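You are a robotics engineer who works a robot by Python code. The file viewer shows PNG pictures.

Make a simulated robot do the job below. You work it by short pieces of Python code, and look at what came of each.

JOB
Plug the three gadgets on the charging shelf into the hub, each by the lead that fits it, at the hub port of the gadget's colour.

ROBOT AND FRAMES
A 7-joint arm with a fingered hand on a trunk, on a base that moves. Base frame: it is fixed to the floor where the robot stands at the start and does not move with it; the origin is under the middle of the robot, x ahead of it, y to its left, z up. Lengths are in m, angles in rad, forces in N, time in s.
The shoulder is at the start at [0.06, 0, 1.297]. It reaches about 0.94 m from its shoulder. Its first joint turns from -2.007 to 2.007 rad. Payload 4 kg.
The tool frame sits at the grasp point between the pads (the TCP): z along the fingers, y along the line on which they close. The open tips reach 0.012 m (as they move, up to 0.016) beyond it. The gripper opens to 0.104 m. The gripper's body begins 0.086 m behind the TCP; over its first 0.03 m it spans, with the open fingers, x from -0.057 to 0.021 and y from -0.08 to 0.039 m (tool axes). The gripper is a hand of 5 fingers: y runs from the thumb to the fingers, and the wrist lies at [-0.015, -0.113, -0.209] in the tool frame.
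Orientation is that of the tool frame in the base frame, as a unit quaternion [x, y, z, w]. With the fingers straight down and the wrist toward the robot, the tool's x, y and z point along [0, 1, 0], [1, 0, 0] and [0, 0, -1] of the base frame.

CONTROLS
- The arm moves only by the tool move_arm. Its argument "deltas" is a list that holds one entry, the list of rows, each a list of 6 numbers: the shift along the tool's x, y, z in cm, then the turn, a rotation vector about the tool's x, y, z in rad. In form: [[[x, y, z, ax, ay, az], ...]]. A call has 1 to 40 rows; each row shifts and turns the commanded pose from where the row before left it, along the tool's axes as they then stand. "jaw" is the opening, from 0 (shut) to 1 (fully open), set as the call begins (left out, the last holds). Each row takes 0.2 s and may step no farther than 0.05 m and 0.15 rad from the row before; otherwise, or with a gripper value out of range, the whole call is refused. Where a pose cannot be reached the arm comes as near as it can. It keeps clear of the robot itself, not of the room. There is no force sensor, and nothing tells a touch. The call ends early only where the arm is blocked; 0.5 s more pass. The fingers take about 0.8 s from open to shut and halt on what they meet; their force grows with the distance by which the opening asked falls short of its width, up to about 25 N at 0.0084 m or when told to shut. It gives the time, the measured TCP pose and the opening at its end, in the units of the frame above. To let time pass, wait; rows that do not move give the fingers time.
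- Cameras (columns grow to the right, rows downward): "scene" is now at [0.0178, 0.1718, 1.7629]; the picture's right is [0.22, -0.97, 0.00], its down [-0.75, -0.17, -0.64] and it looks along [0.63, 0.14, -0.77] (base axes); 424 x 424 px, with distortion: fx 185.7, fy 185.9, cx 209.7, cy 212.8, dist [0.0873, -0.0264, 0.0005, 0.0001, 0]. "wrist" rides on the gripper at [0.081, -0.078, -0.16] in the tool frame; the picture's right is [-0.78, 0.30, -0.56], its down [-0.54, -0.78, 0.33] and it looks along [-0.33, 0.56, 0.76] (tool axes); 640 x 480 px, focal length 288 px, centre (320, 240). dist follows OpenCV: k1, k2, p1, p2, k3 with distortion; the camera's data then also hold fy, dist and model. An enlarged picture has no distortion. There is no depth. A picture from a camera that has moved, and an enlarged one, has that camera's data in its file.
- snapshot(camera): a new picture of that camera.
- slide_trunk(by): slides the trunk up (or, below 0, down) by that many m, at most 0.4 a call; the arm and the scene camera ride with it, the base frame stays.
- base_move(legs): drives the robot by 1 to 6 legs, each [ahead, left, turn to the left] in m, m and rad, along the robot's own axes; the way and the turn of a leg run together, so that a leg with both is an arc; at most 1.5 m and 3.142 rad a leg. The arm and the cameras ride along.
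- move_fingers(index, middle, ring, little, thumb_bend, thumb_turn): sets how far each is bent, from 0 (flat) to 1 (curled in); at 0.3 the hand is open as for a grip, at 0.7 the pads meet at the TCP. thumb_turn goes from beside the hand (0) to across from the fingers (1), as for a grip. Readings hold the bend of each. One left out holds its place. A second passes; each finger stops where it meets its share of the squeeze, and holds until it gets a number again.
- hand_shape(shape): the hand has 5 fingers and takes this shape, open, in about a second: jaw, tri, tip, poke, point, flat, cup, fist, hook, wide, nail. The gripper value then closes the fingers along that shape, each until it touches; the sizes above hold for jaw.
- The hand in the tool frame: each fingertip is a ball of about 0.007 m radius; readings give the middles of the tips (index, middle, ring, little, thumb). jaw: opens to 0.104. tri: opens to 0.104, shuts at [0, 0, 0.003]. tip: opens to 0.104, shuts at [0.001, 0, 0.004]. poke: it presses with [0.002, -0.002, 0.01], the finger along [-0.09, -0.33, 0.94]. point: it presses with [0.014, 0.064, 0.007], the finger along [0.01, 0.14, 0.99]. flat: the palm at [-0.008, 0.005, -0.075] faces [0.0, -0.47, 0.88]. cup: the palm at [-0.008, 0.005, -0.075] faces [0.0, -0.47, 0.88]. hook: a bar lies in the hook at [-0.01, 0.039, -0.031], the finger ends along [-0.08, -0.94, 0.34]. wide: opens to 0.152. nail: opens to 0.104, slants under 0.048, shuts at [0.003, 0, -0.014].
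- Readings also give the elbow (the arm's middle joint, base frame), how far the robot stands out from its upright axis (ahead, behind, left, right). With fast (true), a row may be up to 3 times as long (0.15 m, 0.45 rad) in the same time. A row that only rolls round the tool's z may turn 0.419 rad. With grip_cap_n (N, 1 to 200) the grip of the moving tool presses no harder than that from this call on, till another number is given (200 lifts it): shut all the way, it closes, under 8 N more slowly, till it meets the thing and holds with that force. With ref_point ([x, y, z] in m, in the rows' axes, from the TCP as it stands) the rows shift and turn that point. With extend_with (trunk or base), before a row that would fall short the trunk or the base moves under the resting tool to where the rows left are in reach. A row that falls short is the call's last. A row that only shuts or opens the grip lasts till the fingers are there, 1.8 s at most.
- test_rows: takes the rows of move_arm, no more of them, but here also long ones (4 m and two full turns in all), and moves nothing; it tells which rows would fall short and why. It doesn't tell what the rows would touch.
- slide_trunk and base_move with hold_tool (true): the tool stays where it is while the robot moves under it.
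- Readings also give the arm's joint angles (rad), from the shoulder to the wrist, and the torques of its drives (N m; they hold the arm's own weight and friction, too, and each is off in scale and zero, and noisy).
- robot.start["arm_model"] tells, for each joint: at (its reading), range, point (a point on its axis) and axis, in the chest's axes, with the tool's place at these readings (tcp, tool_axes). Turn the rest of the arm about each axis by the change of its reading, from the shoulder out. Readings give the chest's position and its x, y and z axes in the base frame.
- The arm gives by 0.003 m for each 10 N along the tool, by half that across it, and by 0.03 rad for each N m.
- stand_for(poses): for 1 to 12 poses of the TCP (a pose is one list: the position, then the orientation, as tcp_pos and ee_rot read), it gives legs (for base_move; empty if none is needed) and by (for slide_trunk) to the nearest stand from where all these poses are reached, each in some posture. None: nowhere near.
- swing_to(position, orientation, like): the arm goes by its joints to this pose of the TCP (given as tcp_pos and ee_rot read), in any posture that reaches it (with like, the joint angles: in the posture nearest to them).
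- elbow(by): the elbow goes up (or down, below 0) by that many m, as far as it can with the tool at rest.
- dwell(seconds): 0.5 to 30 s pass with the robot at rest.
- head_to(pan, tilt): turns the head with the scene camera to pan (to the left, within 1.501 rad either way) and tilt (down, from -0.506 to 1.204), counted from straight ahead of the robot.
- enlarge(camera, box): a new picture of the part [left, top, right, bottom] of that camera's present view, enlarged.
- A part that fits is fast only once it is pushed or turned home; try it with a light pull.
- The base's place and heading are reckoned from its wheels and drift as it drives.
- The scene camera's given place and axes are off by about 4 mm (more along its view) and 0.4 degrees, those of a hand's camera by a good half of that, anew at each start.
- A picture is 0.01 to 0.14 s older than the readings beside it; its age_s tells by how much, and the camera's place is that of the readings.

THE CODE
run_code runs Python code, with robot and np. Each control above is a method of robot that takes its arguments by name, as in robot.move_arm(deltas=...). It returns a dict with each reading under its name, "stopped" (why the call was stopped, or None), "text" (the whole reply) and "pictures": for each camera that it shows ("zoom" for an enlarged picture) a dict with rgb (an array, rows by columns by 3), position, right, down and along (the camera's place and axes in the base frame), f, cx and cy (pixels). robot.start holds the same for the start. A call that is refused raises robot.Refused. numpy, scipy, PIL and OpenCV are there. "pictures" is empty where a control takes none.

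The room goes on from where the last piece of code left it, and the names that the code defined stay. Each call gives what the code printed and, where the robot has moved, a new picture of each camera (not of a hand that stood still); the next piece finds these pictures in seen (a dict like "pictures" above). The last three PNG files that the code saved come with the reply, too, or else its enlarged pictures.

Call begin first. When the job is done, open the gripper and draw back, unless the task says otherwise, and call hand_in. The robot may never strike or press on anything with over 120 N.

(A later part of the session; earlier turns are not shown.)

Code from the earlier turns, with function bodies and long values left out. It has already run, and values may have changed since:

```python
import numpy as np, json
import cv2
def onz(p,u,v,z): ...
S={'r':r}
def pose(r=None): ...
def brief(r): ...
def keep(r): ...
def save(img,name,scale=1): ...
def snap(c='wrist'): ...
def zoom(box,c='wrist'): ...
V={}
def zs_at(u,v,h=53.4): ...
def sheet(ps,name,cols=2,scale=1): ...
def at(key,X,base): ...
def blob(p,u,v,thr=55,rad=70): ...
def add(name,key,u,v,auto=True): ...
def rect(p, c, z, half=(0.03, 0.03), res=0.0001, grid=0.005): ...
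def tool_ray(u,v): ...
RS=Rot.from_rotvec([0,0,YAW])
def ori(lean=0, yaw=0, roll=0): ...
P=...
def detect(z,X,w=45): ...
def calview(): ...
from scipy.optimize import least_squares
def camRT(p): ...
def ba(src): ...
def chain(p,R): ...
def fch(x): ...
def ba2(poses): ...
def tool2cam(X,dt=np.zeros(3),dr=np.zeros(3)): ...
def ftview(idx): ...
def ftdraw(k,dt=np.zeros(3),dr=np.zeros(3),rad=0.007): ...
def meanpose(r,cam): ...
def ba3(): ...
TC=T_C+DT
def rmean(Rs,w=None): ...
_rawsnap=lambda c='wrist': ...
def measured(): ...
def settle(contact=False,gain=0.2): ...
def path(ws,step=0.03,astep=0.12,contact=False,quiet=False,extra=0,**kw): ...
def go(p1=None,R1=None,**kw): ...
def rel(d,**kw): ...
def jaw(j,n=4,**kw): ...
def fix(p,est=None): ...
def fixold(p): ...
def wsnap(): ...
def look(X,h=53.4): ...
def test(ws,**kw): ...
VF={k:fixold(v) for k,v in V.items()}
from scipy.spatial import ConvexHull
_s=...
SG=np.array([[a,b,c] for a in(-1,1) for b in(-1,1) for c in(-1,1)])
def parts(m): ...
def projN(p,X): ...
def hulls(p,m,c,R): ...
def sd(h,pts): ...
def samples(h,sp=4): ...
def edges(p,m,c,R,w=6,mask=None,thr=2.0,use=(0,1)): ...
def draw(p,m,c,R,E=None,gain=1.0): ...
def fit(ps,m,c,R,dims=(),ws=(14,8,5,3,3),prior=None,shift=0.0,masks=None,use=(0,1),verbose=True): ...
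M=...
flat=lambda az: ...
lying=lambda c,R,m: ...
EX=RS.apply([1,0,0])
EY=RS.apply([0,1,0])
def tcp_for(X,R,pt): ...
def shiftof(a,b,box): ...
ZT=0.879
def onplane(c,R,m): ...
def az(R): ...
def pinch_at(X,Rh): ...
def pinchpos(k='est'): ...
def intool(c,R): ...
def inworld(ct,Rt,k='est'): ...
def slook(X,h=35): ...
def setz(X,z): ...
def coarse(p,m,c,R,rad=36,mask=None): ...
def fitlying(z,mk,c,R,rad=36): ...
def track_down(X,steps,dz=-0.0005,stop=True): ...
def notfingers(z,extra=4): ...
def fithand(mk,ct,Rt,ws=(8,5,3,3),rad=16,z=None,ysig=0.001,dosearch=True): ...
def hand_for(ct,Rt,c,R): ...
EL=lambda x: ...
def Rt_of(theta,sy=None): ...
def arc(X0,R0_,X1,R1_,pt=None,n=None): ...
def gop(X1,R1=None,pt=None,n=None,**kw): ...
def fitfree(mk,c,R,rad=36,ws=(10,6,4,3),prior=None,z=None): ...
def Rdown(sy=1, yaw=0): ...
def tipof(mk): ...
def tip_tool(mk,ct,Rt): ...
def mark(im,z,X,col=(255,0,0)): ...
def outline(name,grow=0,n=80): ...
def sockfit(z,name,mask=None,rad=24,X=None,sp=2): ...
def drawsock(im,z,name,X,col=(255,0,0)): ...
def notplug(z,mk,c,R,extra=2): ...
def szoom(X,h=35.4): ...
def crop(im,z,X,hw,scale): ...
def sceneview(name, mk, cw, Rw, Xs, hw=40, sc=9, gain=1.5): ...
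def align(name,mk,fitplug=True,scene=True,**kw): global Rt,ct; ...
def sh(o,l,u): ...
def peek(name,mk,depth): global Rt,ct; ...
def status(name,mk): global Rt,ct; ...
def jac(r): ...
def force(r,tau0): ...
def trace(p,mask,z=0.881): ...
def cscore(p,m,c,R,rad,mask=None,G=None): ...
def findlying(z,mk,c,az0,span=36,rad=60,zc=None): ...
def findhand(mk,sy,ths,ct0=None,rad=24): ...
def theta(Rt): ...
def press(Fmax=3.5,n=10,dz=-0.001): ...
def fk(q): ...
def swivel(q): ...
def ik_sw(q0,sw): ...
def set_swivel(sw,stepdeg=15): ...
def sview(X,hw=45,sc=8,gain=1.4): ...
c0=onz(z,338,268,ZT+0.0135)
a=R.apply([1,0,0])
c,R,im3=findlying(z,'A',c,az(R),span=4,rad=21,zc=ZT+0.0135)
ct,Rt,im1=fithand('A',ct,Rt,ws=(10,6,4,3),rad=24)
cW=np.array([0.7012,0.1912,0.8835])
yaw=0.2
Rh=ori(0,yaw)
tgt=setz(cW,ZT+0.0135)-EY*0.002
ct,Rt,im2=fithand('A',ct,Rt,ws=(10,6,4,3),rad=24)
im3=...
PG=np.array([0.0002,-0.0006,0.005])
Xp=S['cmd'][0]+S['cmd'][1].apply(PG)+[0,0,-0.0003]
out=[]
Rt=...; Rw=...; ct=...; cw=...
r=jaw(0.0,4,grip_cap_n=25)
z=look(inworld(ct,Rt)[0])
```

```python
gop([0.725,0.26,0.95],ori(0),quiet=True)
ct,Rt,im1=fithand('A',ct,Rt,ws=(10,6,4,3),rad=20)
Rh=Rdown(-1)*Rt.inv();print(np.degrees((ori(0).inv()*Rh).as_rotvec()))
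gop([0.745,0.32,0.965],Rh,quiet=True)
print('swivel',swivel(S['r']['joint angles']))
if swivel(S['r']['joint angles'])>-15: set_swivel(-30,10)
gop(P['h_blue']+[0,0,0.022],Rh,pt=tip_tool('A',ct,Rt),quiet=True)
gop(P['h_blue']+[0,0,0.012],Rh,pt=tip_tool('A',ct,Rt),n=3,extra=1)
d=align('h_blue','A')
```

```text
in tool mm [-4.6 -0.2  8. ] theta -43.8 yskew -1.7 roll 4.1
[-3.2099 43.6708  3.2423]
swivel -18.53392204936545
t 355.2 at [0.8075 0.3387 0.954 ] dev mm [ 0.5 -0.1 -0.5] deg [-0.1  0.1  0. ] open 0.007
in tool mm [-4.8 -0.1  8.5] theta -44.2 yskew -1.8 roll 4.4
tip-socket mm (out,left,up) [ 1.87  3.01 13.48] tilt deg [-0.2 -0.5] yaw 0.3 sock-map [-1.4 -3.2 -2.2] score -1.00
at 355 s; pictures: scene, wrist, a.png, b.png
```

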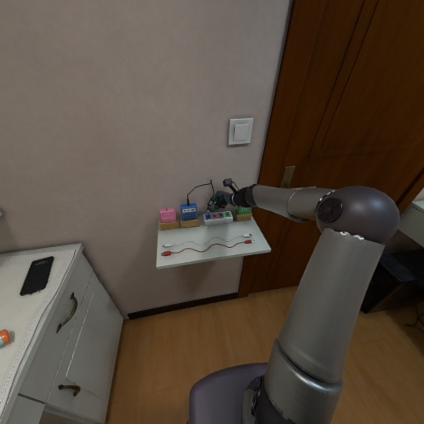

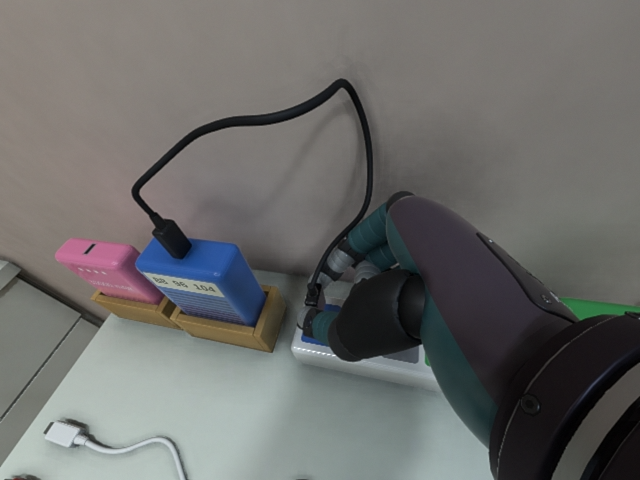

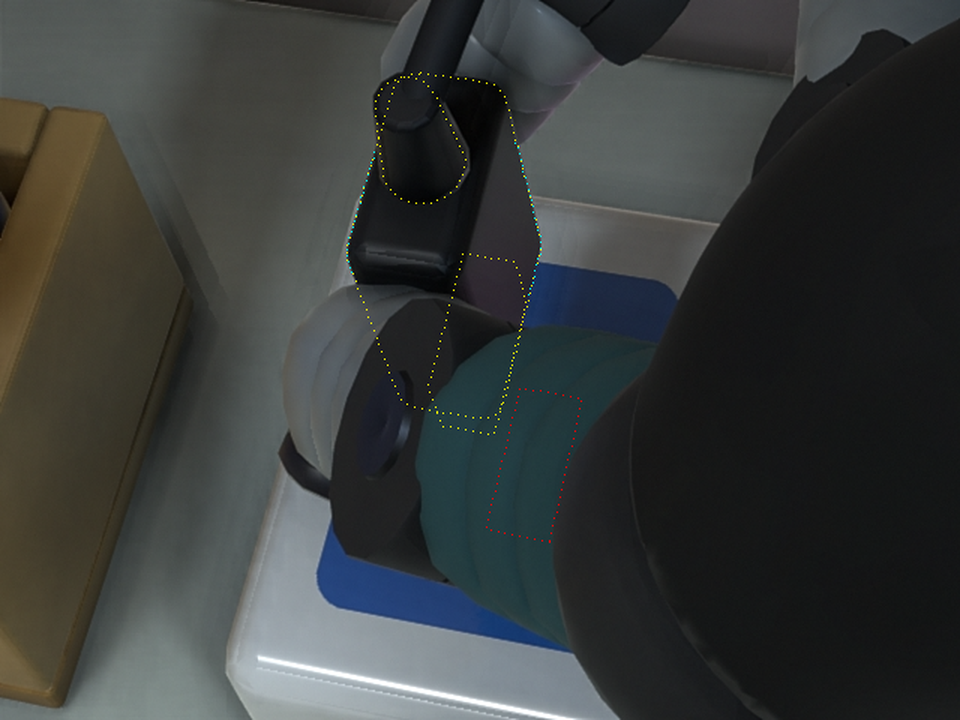

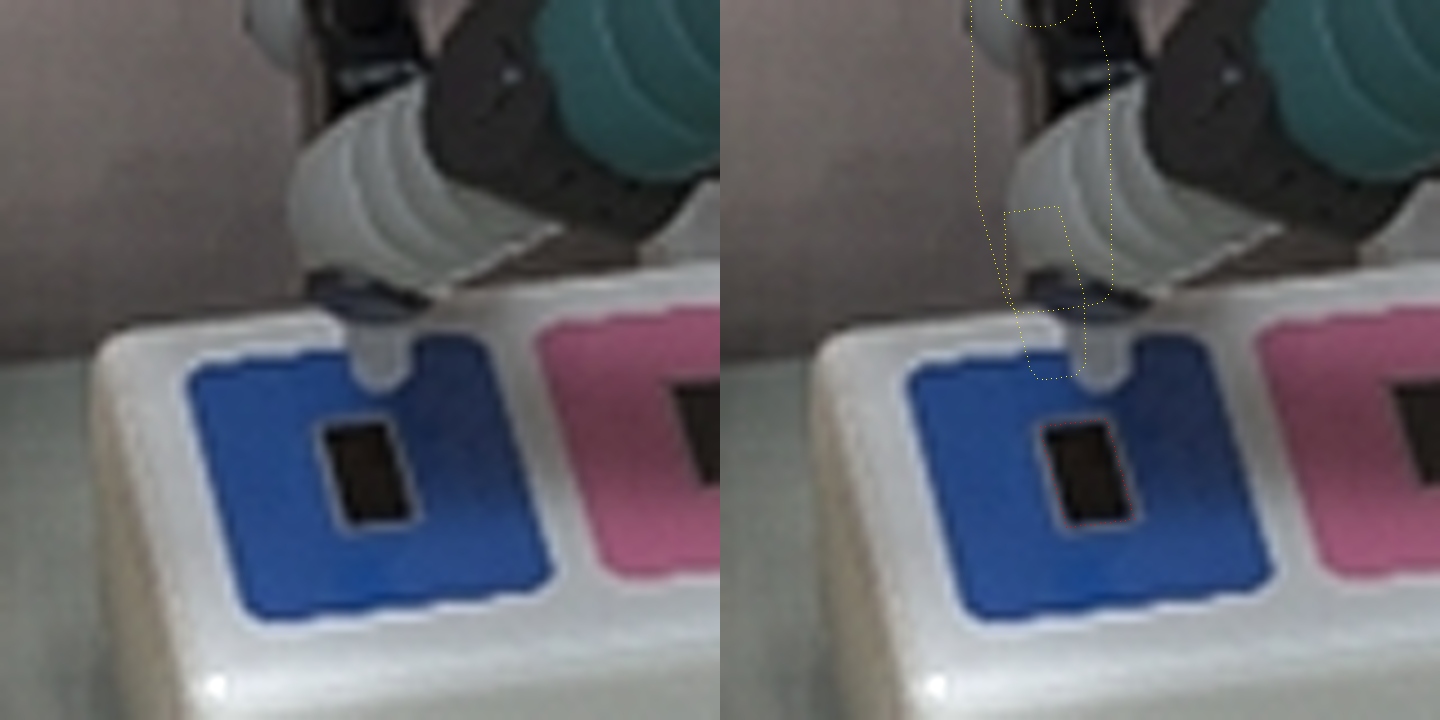

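```python
def rrect(a,b,r,n=6):
    out=[]
    for k,(sa,sb) in enumerate([(1,1),(-1,1),(-1,-1),(1,-1)]):
        for t in np.linspace(0,np.pi/2,n)+k*np.pi/2: out.append([sa*(a-r)+r*np.cos(t),sb*(b-r)+r*np.sin(t),0])
    return RS.apply(np.array(out))
def padpts(z,name,X,mask=None):
    im=z['rgb'].astype(np.float32);s=im.sum(2)+20
    f={'h_blue':(im[...,2]-im[...,0])/s,'h_pink':(im[...,0]-im[...,1])/s,'h_green':(im[...,1]-im[...,0])/s}[name]
    f=cv2.GaussianBlur(f,(0,0),1.0);g=cv2.GaussianBlur(im[...,0 if name!='h_pink' else 1],(0,0),0.7)
    pts,n=samples(ConvexHull(projN(z,X+rrect(*PAD))),4);w=S.get('padw',22)
    ok=(pts[:,0]>w)&(pts[:,0]<639-w)&(pts[:,1]>w)&(pts[:,1]<479-w)
    if mask is not None: ok&=mask(pts)
    pts,n=pts[ok],n[ok];t=np.arange(-w,w+.01,0.25);Q=(pts[:,None]+t[None,:,None]*n[:,None]).astype(np.float32)
    I=cv2.remap(g,Q[...,0],Q[...,1],cv2.INTER_LINEAR);Fc=cv2.remap(f,Q[...,0],Q[...,1],cv2.INTER_LINEAR)
    gr=(I[:,32:]-I[:,:-32])*0+np.pad(I[:,4:]-I[:,:-4],((0,0),(2,2)))[:,16:-16];valid=(Fc[:,:-32]>0.08)&(np.abs(Fc[:,32:])<0.06)
    gr=gr*valid;k=gr.argmax(1);good=gr[np.arange(len(k)),k]>2.5
    return (pts+t[16:-16][k][:,None]*n)[good]
def padfit(z,name,mask=None,sig=0.0008,dims=False):
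    global PAD
    X=P[name].copy()
    for w in(30,10):
        S['padw']=w;pts=padpts(z,name,X,mask)
        def f(x):
            h=ConvexHull(projN(z,P[name]+x[:3]+rrect(*(x[3:6] if dims else PAD))));d=sd(h,pts)
            return np.r_[np.sign(d)*np.sqrt(np.log1p(d**2))*0.7,x[:3]/sig]
        s=least_squares(f,np.r_[X-P[name],PAD] if dims else X-P[name],x_scale=1e-3);X=P[name]+s.x[:3]
        if dims: PAD=tuple(s.x[3:6])
    return X,pts,np.sqrt(np.mean(s.fun[:-3]**2))
PAD=(0.016,0.013,0.003)
X,pts,e=padfit(VF['B_hub'],'h_pink',dims=True);print(PAD,X-P['h_pink'],e,len(pts))
def thumbmask(z,extra=3):
    tp,tR=z['tool'];t=np.array(S['r']['fingertips'][4]);sph=np.concatenate([_s*s for s in SG])
    h1=ConvexHull(projN(z,tp+tR.apply(np.vstack([t+0.0073*sph,t+[0,-0.009,-0.02]+0.0085*sph]))))
    h2=ConvexHull(projN(z,tp+tR.apply(np.vstack([t+[0,-0.009,-0.02]+0.0085*sph,np.array([0,-0.03,-0.055])+0.011*sph]))))
    return lambda q:(sd(h1,q)>extra)&(sd(h2,q)>extra)
def align2(name,mk,refit=True,Xsock=None):
    global ct,Rt
    z=look(P[name]+[0,0,0.017]);cw,Rw=inworld(ct,Rt);mt=thumbmask(z)
    if refit:
        tp,tR=z['tool'];c0,R0__=cw,Rw
        pr=lambda c,R,m:np.r_[(c-c0)/0.0015,(R*R0__.inv()).as_rotvec()/0.04]
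        m,cw,Rw,ims=fit([z],M[mk],cw,Rw,prior=pr,ws=(6,4,3),masks=[mt],use=(0,1,2),verbose=False);ct,Rt=intool(cw,Rw);im=ims[0]
    else: im=draw(z,M[mk],cw,Rw)
    im=np.clip(im*1.3,0,255).astype(np.uint8)
    if Xsock is None:
        m1=notplug(z,mk,cw,Rw,4);Xs,pts,e=padfit(z,name,lambda q:m1(q)&mt(q))
        for q in pts: cv2.circle(im,(int(round(q[0])),int(round(q[1]))),1,(0,255,0),-1)
        print('pad n',len(pts),'e %.2f'%e)
    else: Xs=Xsock
    drawsock(im,z,name,Xs)
    tip=cw+Rw.apply(tipof(mk));d=tip-Xs;a=Rw.apply([1,0,0]);w=Rw.apply([0,1,0])
    print('in tool',(ct*1000).round(1),'theta %.1f'%theta(Rt),'| tip-socket mm (out,left,up)',(RS.inv().apply(d)*1000).round(2),'tilt deg',np.degrees(RS.inv().apply(a)[:2]).round(1),'yaw %.1f'%np.degrees(np.arctan((w@EY)/(w@EX))),'sock-map',((Xs-P[name])*1000).round(1))
    save(im,'a.png',1.5);save(sceneview(name,mk,cw,Rw,Xs),'b.png');S['Xs']=Xs;S['z']=z
    return d
d=align2('h_blue','A')
```

```text
(np.float64(0.017016601059877255), np.float64(0.013040572498324183), np.float64(0.0029887002911591163)) [ 0.0011 -0.0013  0.0006] 0.167889079390304 158
pad n 80 e 0.26
in tool [-4.8  0.   8.4] theta -44.6 | tip-socket mm (out,left,up) [ 1.42  0.19 10.77] tilt deg [-0.2 -0.9] yaw 1.0 sock-map [-1.  -0.5  0.6]
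at 355 s; pictures: a.png, b.png
```

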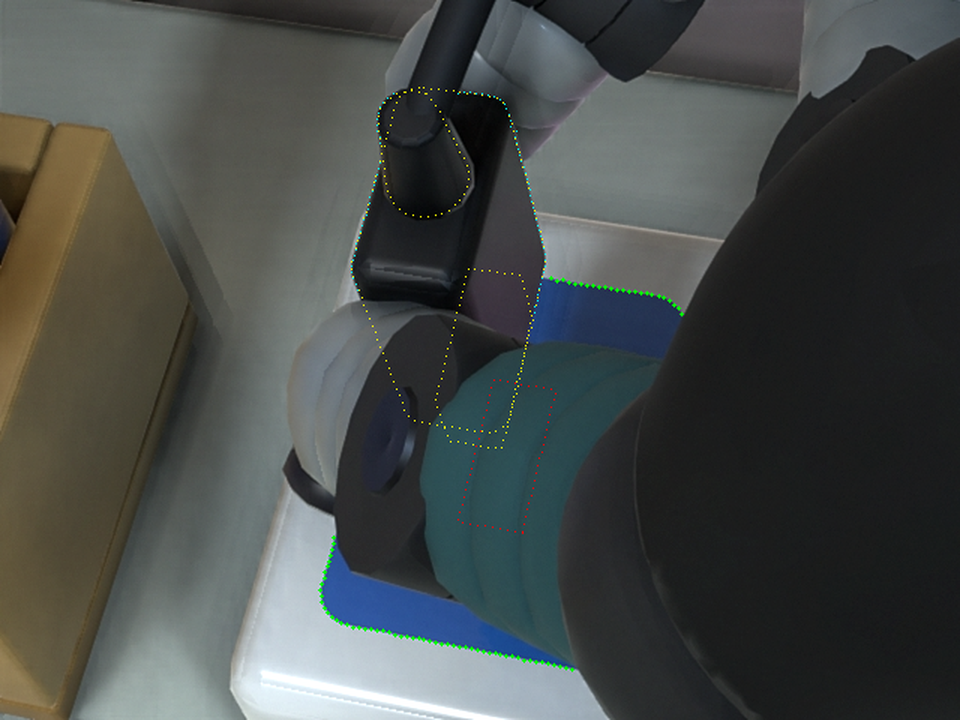

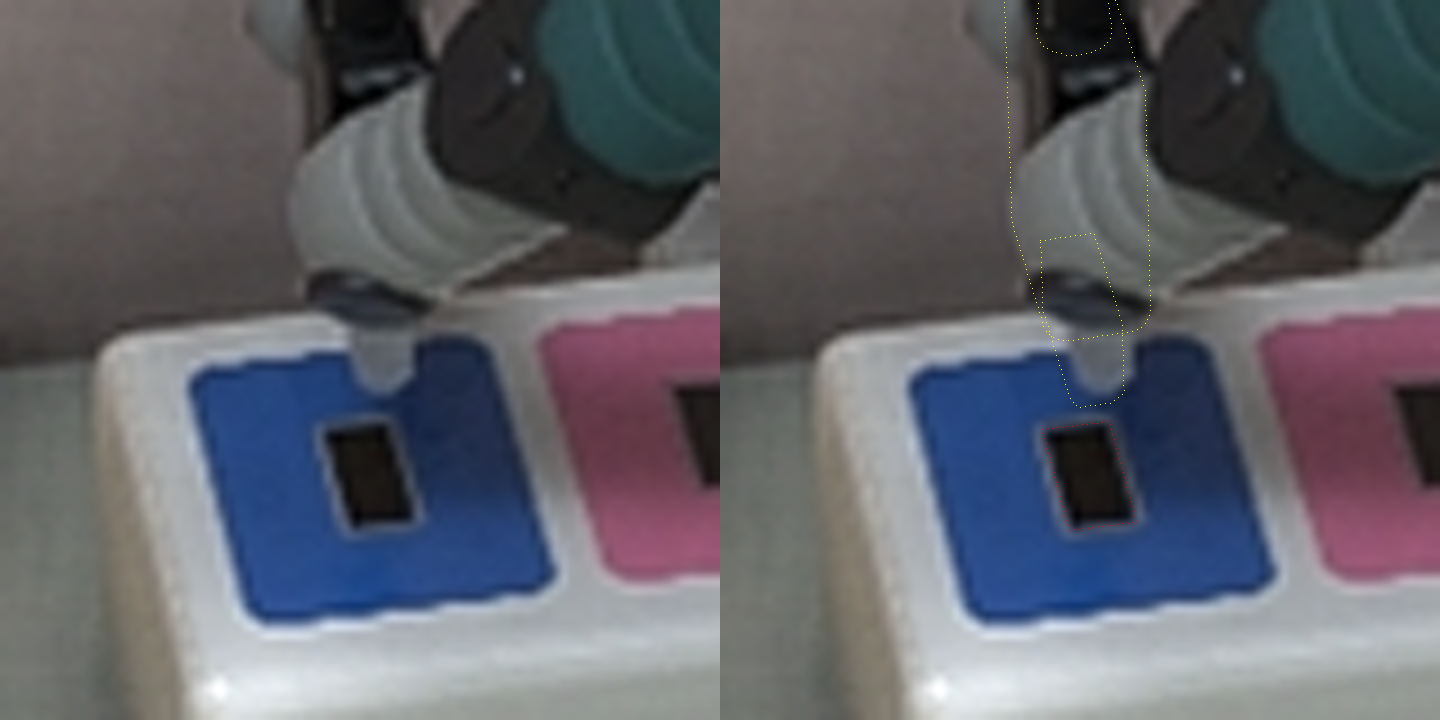

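```python
def nearer(mm):
    global ct
    v=TC-ct;ct=ct+v/np.linalg.norm(v)*mm/1000
nearer(2.7)
d=align2('h_blue','A',refit=False)
rel(-d+[0,0,0.003],step=0.003,extra=1)
d=align2('h_blue','A',refit=False)
```

```text
pad n 80 e 0.25
in tool [-3.7 -1.   6.2] theta -44.6 | tip-socket mm (out,left,up) [ 0.29 -0.44 13.14] tilt deg [-0.2 -0.9] yaw 1.0 sock-map [-1.  -0.5  0.6]
t 356.5 at [0.8065 0.3391 0.9439] dev mm [-0.3 -0.  -0.3] deg [-0.1  0.2  0. ] open 0.007
pad n 52 e 0.31
in tool [-3.7 -1.   6.2] theta -44.6 | tip-socket mm (out,left,up) [-0.74  0.29  3.02] tilt deg [-0.2 -0.9] yaw 1.0 sock-map [-0.5 -0.8  0.5]
at 356 s; pictures: scene, wrist, a.png, b.png
```

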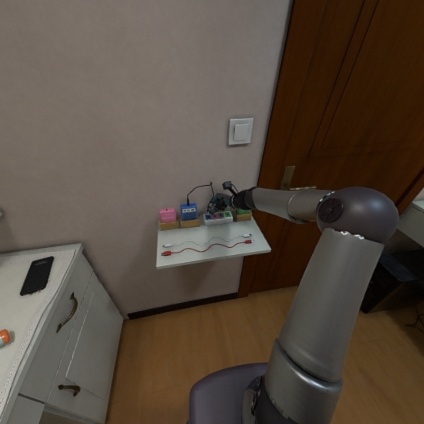

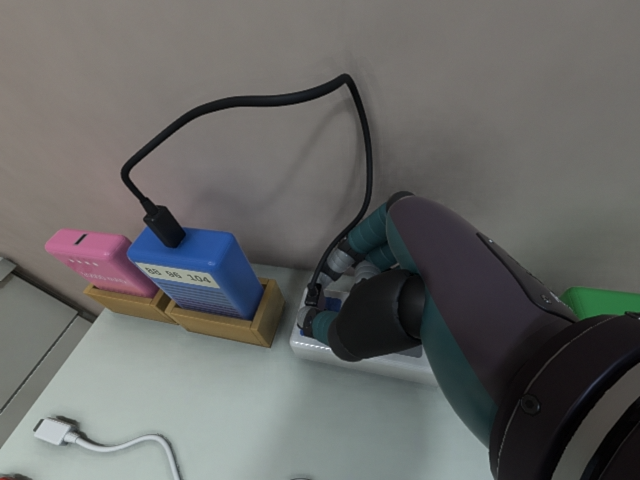

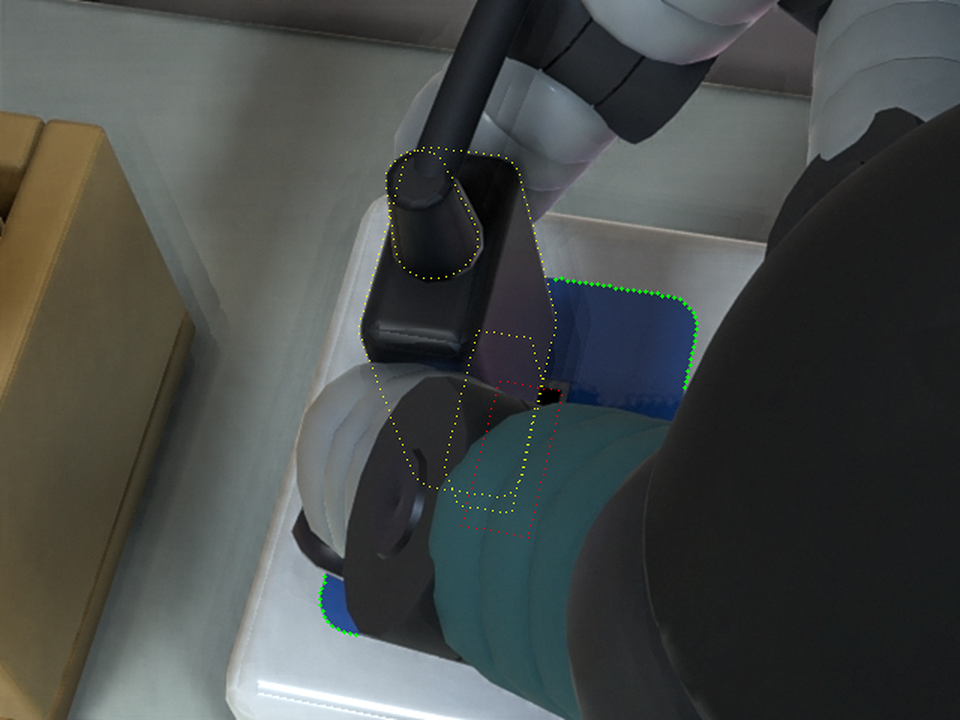

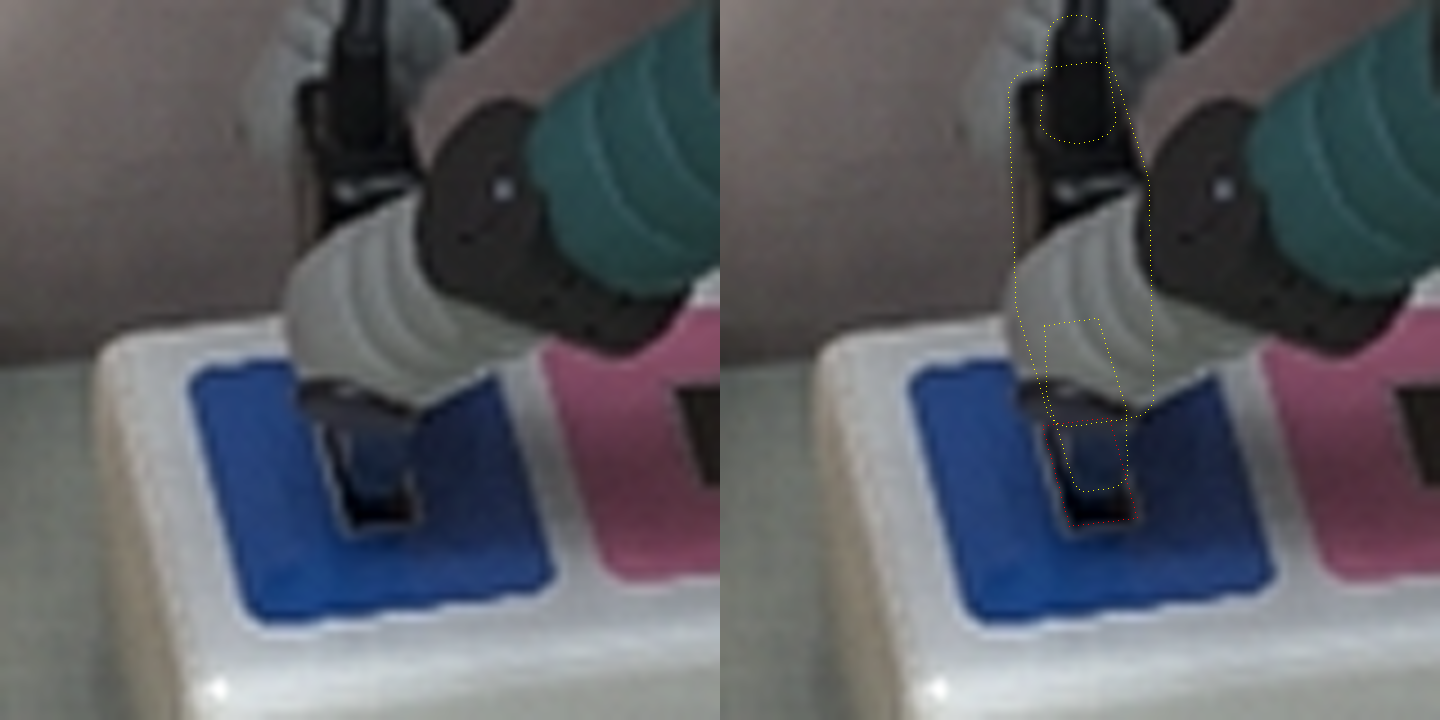

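```python
tau0=np.array(S['r']['joint torques'])
r=path([(S['cmd'][0]+sh(0.8,0,-1),None),(S['cmd'][0]+sh(0.8,0,-6),None)],step=0.0012,extra=1,contact=True);print(force(r,tau0))
def pk(name,mk):
    z=look(P[name]+[0,0,0.017]);cw,Rw=inworld(ct,Rt)
    zz=sview(P[name]+[0,0,0.014],40,9)
    print('face-socket (nominal)',(RS.inv().apply(cw+Rw.apply([M[mk]['L']/2,0,0])-S['Xs'])*1000).round(1),'force',force(S['r'],tau0).round(1))
    im=cv2.resize(draw(z,M[mk],cw,Rw,gain=1.4),(960,720));save(np.hstack([im[:,120:840],draw(zz,M[mk],cw,Rw)]),'a.png')
pk('h_blue','A')
```

```text
t 358.6 at [0.8068 0.3395 0.9392] dev mm [-0.7  0.3  1.1] deg [-0.1  0.1  0. ] open 0.0078
[0.5597 0.645  2.9685]
face-socket (nominal) [-0.5  0.8  7.2] force [0.6 0.6 3. ]
at 359 s; pictures: scene, wrist, a.png
```

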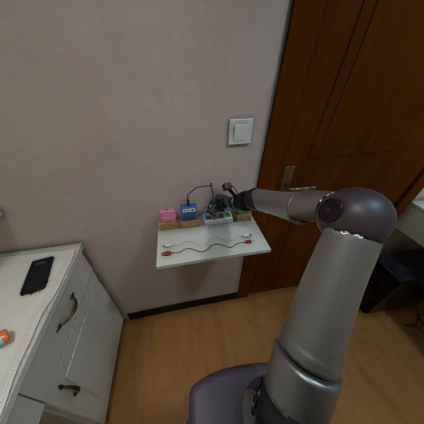

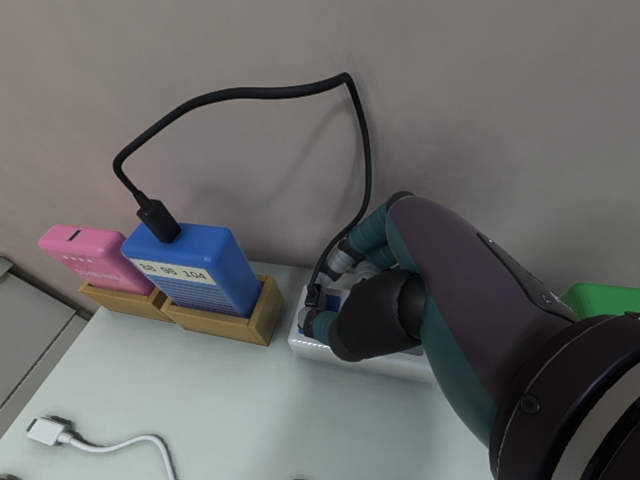

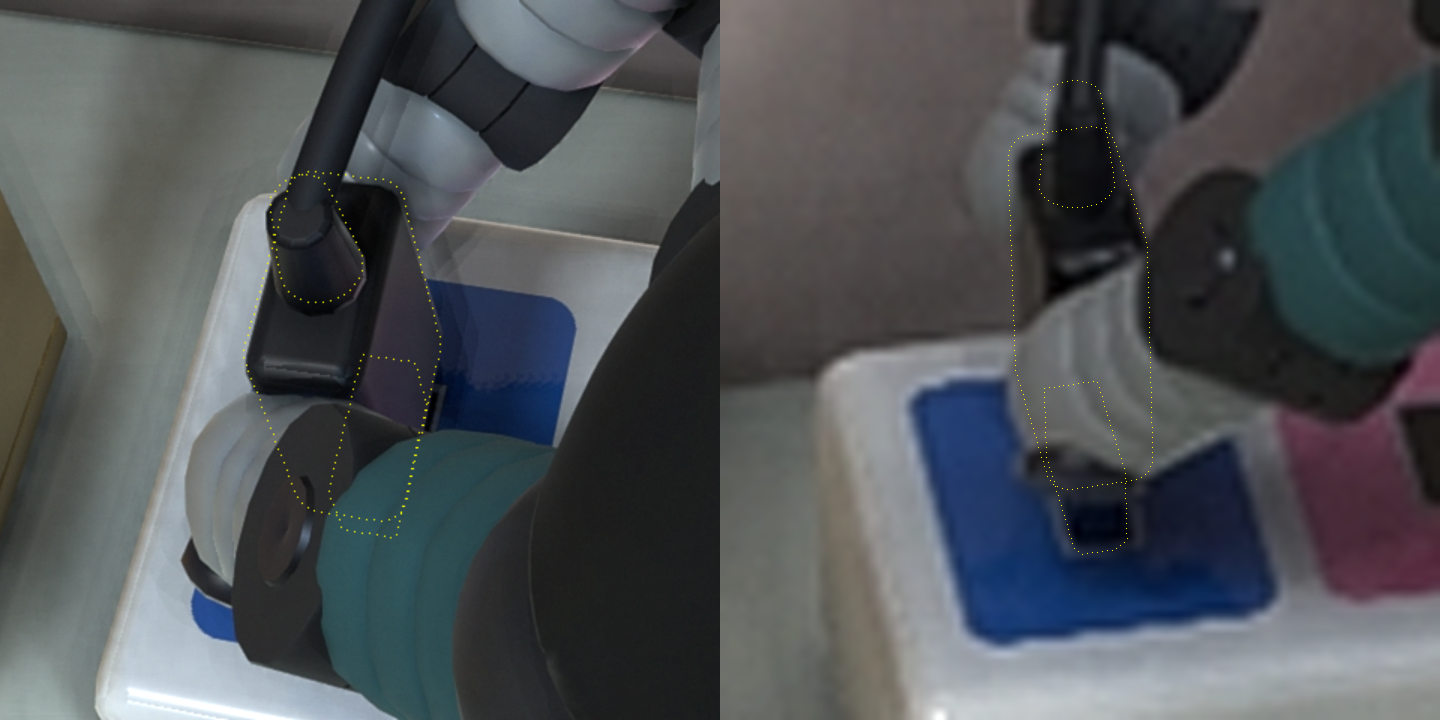

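```python
def track_in(name,mk,Xsock=None,bias=0.0):
    global ct,Rt
    z=look(P[name]+[0,0,0.017]);cw,Rw=inworld(ct,Rt);mt=thumbmask(z)
    if Xsock is None:
        m1=notplug(z,mk,cw,Rw,8);Xs,pts,e=padfit(z,name,lambda q:m1(q)&mt(q))
    else: Xs=Xsock
    c0,R0__=cw,Rw
    def pr(c,R,m):
        a=R.apply([1,0,0]);x=c+a*(Xs[2]-c[2])/a[2]
        return np.r_[(c-c0)/0.0007,(R*R0__.inv()).as_rotvec()/0.04,(x-Xs)[:2]/0.0004]
    m,cw,Rw,ims=fit([z],M[mk],cw,Rw,prior=pr,ws=(10,6,4,3),masks=[mt],use=(0,2),verbose=False);ct,Rt=intool(cw,Rw)
    a=Rw.apply([1,0,0]);face=cw+a*M[mk]['L']/2;F=force(S['r'],tau0);w=Rw.apply([0,1,0])
    tilt=RS.inv().apply(a)[:2]
    print('gap %.1f'%((face-Xs)[2]*1000),'tilt(tip out,left)',np.degrees(tilt).round(1),'yaw %.1f'%np.degrees(np.arctan((w@EY)/(w@EX))),'F',F.round(1),'dev',(S['dev']*1000).round(1),'in tool',(ct*1000).round(1))
    S['Xs']=Xs;S['im']=ims[0];return (face-Xs)[2],tilt,F
def push(name,mk,n,dz=2.0,Fmax=14,gain=0.5,**kw):
    gap,tilt,F=track_in(name,mk,**kw)
    for k in range(n):
        lat=np.clip(tilt*22*gain,-0.5,0.5)
        rel(sh(lat[0],lat[1],-dz),step=0.001,extra=1,contact=True,quiet=True)
        gap,tilt,F=track_in(name,mk,**kw)
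        if F[2]>Fmax: break
push('h_blue','A',3);pk('h_blue','A')
```

```text
gap 6.8 tilt(tip out,left) [ 1.9 -1.7] yaw 2.6 F [0.6 0.6 3. ] dev [-0.7  0.3  1.1] in tool [-3.9 -1.2  6. ]
gap 6.1 tilt(tip out,left) [ 0.4 -1.7] yaw 2.8 F [-1.1  1.3  4.5] dev [-0.6 -0.   0.8] in tool [-3.1 -1.3  5.8]
gap 5.5 tilt(tip out,left) [ 0.1 -2. ] yaw 2.2 F [-1.9  0.6  6.6] dev [0.1 0.  2.2] in tool [-2.7 -1.3  5.7]
t 362.2 at [0.8086 0.3385 0.9355] dev mm [0.6 0.3 3.4] deg [-0.   0.1 -0. ] open 0.0062
gap 4.3 tilt(tip out,left) [-0.7 -1.1] yaw 1.4 F [-1.1  0.9  9.3] dev [0.6 0.3 3.4] in tool [-2.6 -1.3  5.7]
face-socket (nominal) [ 0.2 -0.2  4.3] force [-1.1  0.9  9.3]
at 362 s; pictures: scene, wrist, a.png
```

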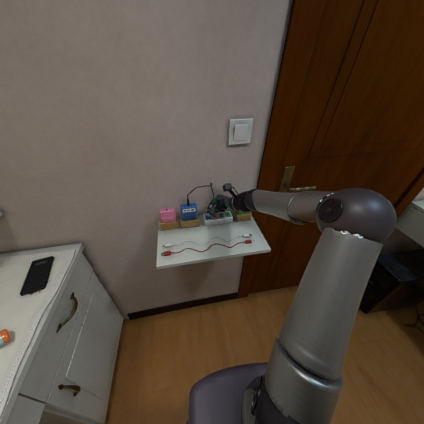

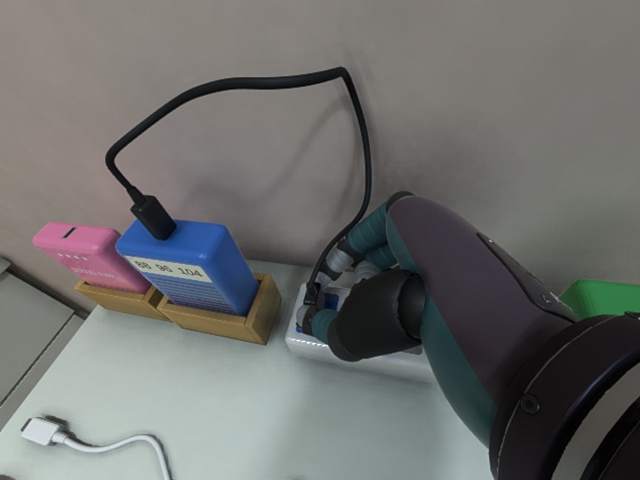

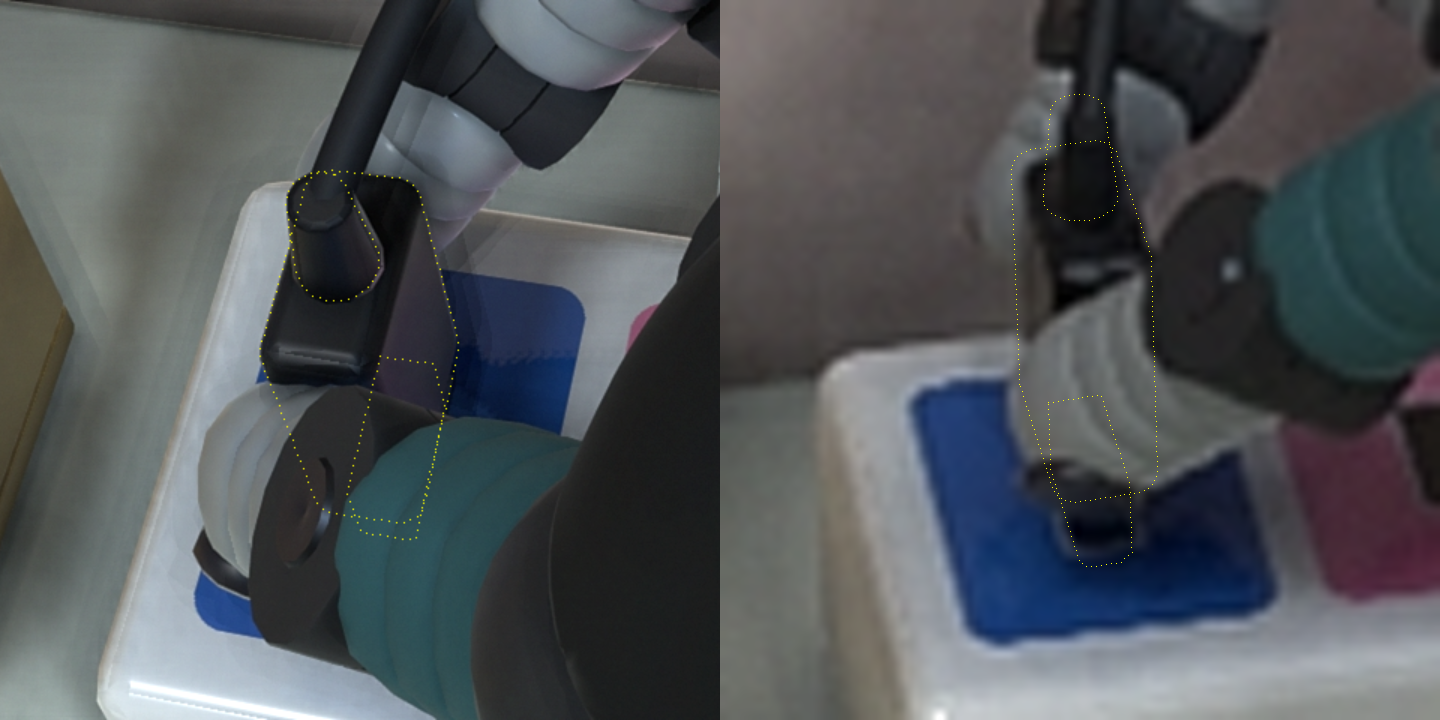

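```python
push('h_blue','A',3,gain=0.15);pk('h_blue','A')
```

```text
gap 4.3 tilt(tip out,left) [-0.6 -1.1] yaw 1.3 F [-1.1  0.9  9.3] dev [0.6 0.3 3.4] in tool [-2.6 -1.3  5.7]
t 363.1 at [0.8079 0.3379 0.9344] dev mm [-0.1 -0.3  4.2] deg [-0.  -0.1 -0. ] open 0.0068
gap 3.5 tilt(tip out,left) [-0.7 -1.1] yaw 0.9 F [-0.6  1.1 10.2] dev [-0.1 -0.3  4.2] in tool [-2.2 -1.2  5.6]
t 364.0 at [0.8093 0.3379 0.9319] dev mm [ 1.3 -0.1  3.8] deg [ 0.2 -0.1 -0.1] open 0.0068
gap 1.5 tilt(tip out,left) [-1.3 -0.4] yaw -0.7 F [0.  1.5 8.7] dev [ 1.3 -0.1  3.8] in tool [-1.7 -1.3  5.5]
t 364.9 at [0.8084 0.3379 0.9294] dev mm [ 0.5 -0.1  3.3] deg [ 0.1 -0.1 -0.1] open 0.0068
gap -0.1 tilt(tip out,left) [-1.1 -0.2] yaw -3.6 F [-0.9  1.4 10. ] dev [ 0.5 -0.1  3.3] in tool [-1.3 -1.5  5.2]
face-socket (nominal) [ 0.3  0.2 -0.1] force [-0.9  1.4 10. ]
at 365 s; pictures: scene, wrist, a.png
```

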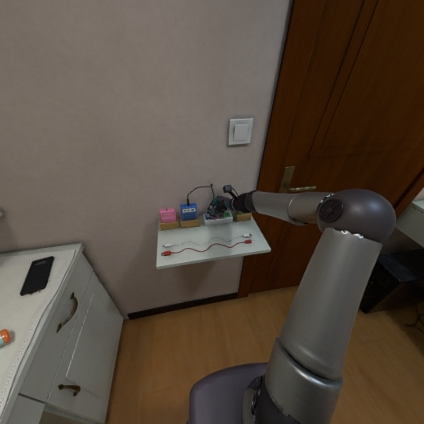

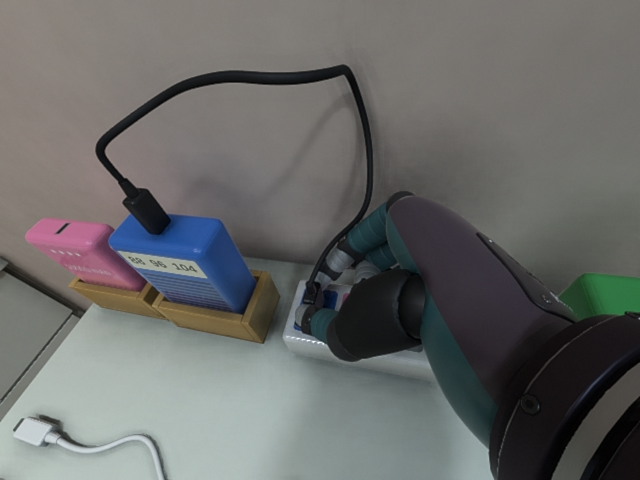

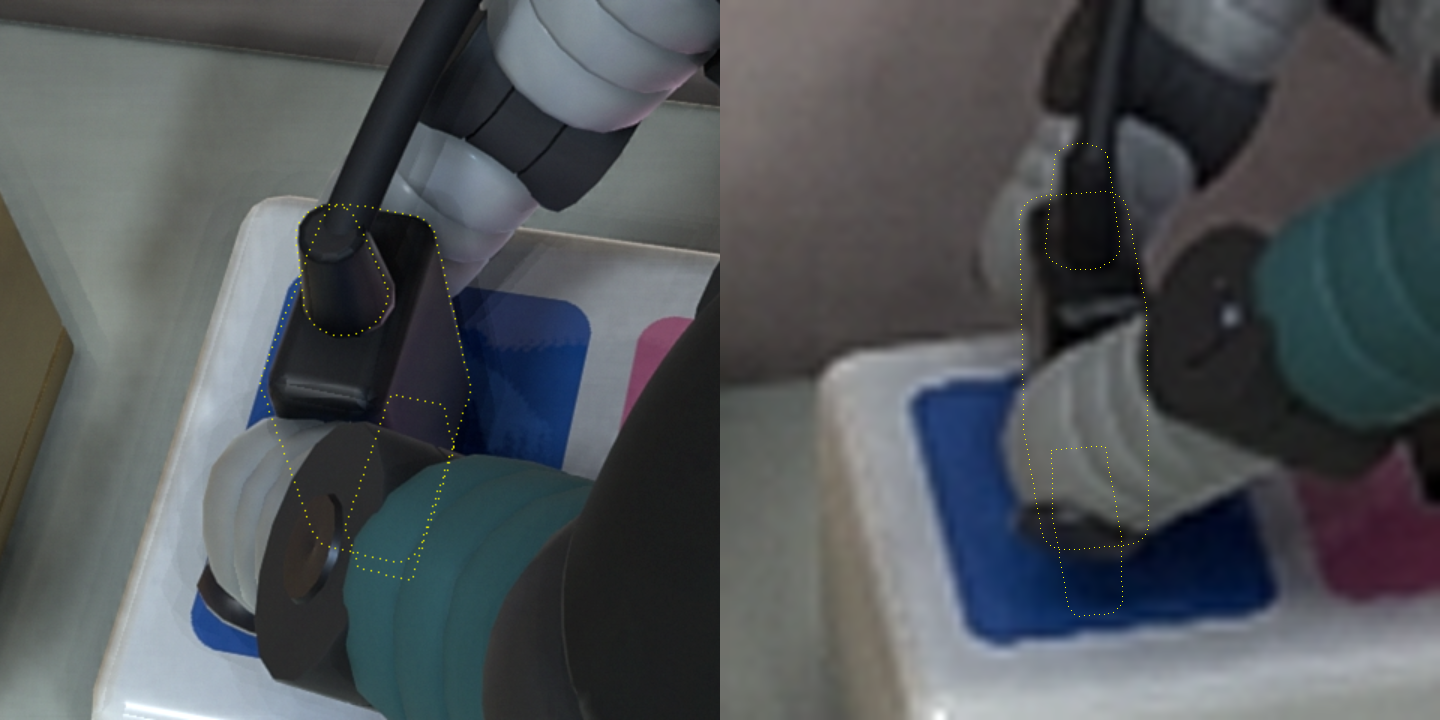

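```python
push('h_blue','A',2,gain=0.0,Fmax=14)
def unload(n=8):
    for k in range(n):
        F=force(S['r'],tau0)
        if F[2]<1.5: break
        dz=min(max(F[2]*0.35,0.7),3)
        rel(sh(0,0,dz),step=0.001,extra=1,contact=True,quiet=True)
    print('unloaded',force(S['r'],tau0).round(1),(S['dev']*1000).round(1))
unload();track_in('h_blue','A')
rel(sh(0,0,1.5),extra=1,contact=True,quiet=True);track_in('h_blue','A')
rel(sh(0,0,-2.5),extra=1,contact=True,quiet=True);track_in('h_blue','A')
jaw(0.24,6);settle(True);pk('h_blue','A')
```

```text
gap 0.2 tilt(tip out,left) [-1.   0.1] yaw -4.0 F [-0.9  1.4 10. ] dev [ 0.5 -0.1  3.3] in tool [-1.1 -1.6  5. ]
t 365.8 at [0.8076 0.338  0.9296] dev mm [-0.3 -0.1  5.5] deg [ 0.2 -0.1 -0. ] open 0.0068
gap 0.3 tilt(tip out,left) [-0.6 -0.1] yaw -3.5 F [-0.6  1.8 12.9] dev [-0.3 -0.1  5.5] in tool [-0.9 -1.6  4.9]
t 366.7 at [0.8084 0.3376 0.9289] dev mm [ 0.5 -0.5  6.7] deg [ 0.3 -0.3  0. ] open 0.0067
gap -0.4 tilt(tip out,left) [-0.5 -0.4] yaw -2.5 F [-1.9  0.9 15.9] dev [ 0.5 -0.5  6.7] in tool [-0.2 -1.6  4.8]
t 367.8 at [0.8079 0.3379 0.9284] dev mm [ 0.  -0.1  3.3] deg [ 0.2 -0.1  0. ] open 0.0067
unloaded [ 0.9  0.2 -0.7] [ 0.1  0.1 -0.6]
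gap 1.1 tilt(tip out,left) [ 0.9 -0.4] yaw -3.0 F [ 0.9  0.2 -0.7] dev [ 0.1  0.1 -0.6] in tool [-0.7 -2.   4.9]
gap 2.3 tilt(tip out,left) [ 2.6 -1.7] yaw -3.3 F [0.3 1.6 1.1] dev [ 0.1 -0.2 -0.9] in tool [-1.9 -2.   4.6]
gap 1.8 tilt(tip out,left) [1.6 0.7] yaw -5.1 F [-0.   1.6  5.1] dev [ 0.1 -0.1  1.2] in tool [-1.8 -1.7  4.5]
face-socket (nominal) [-0.9  0.7  0. ] force [ 1.   0.2 -0.5]
at 374 s; pictures: scene, wrist, a.png
```

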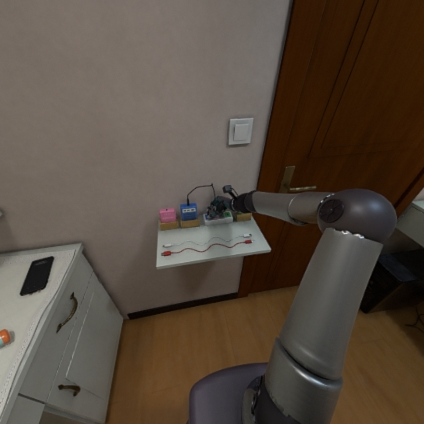

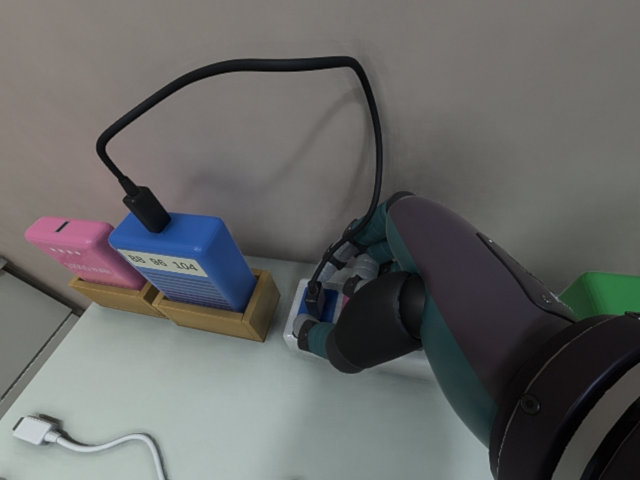

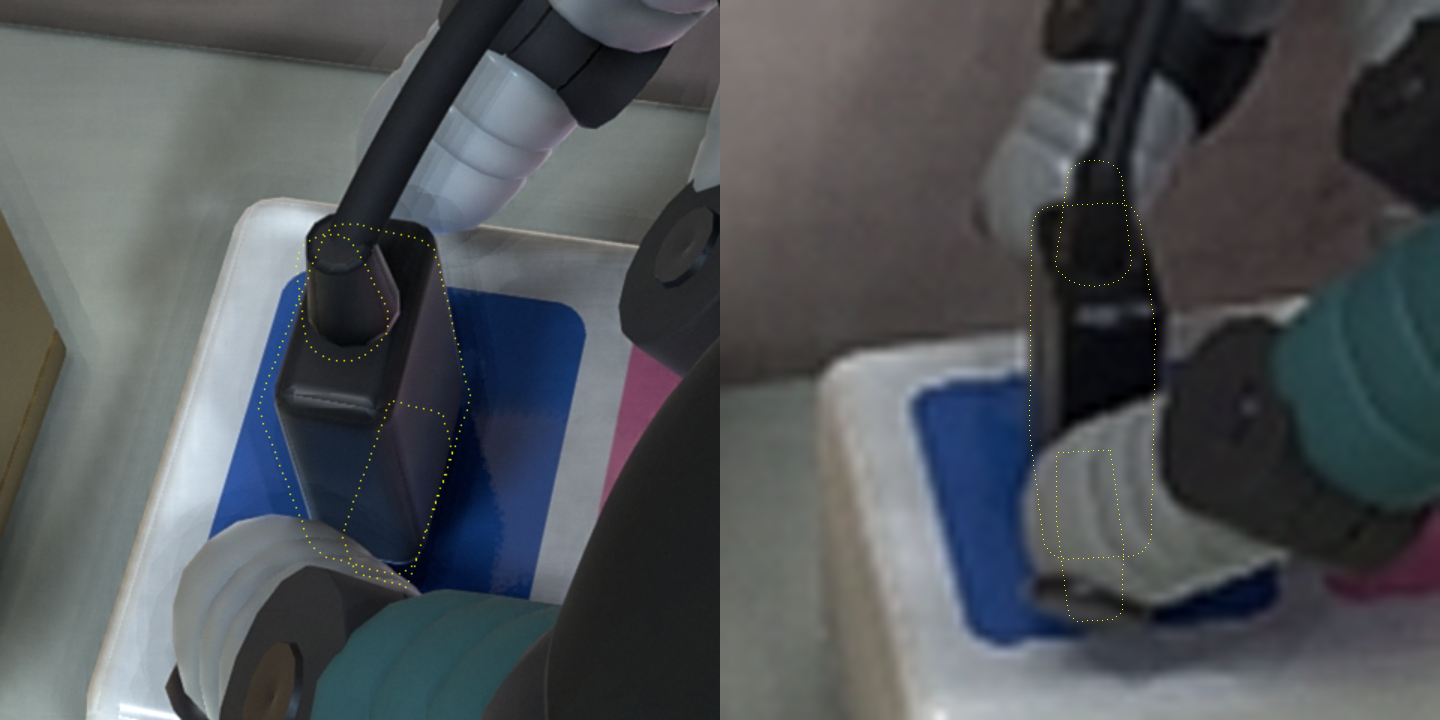

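```python
cR=S['cmd'][1]
rel(cR.apply([0,0,-0.03])+[0,-0.005,0],step=0.006,quiet=True)
rel([-0.075,-0.01,0.005],step=0.015,quiet=True)
zz=sview(P['h_blue']+[0,0,0.014],40,9);save(zz['rgb'],'b.png')
gop([0.735,0.28,0.925],ori(-45,-35,0))
z=look(P['h_blue']+[0,0,0.014]);save(np.clip(z['rgb']*1.3,0,255).astype(np.uint8),'a.png',1.5);print(z['position'])
```

```text
t 382.9 at [0.7355 0.2825 0.9267] dev mm [-0.4  1.1 -1.3] deg [ 0.2 -0.  -0.2] open 0.0279
[0.7608 0.4696 0.983 ]
at 383 s; pictures: scene, wrist, b.png, a.png
```

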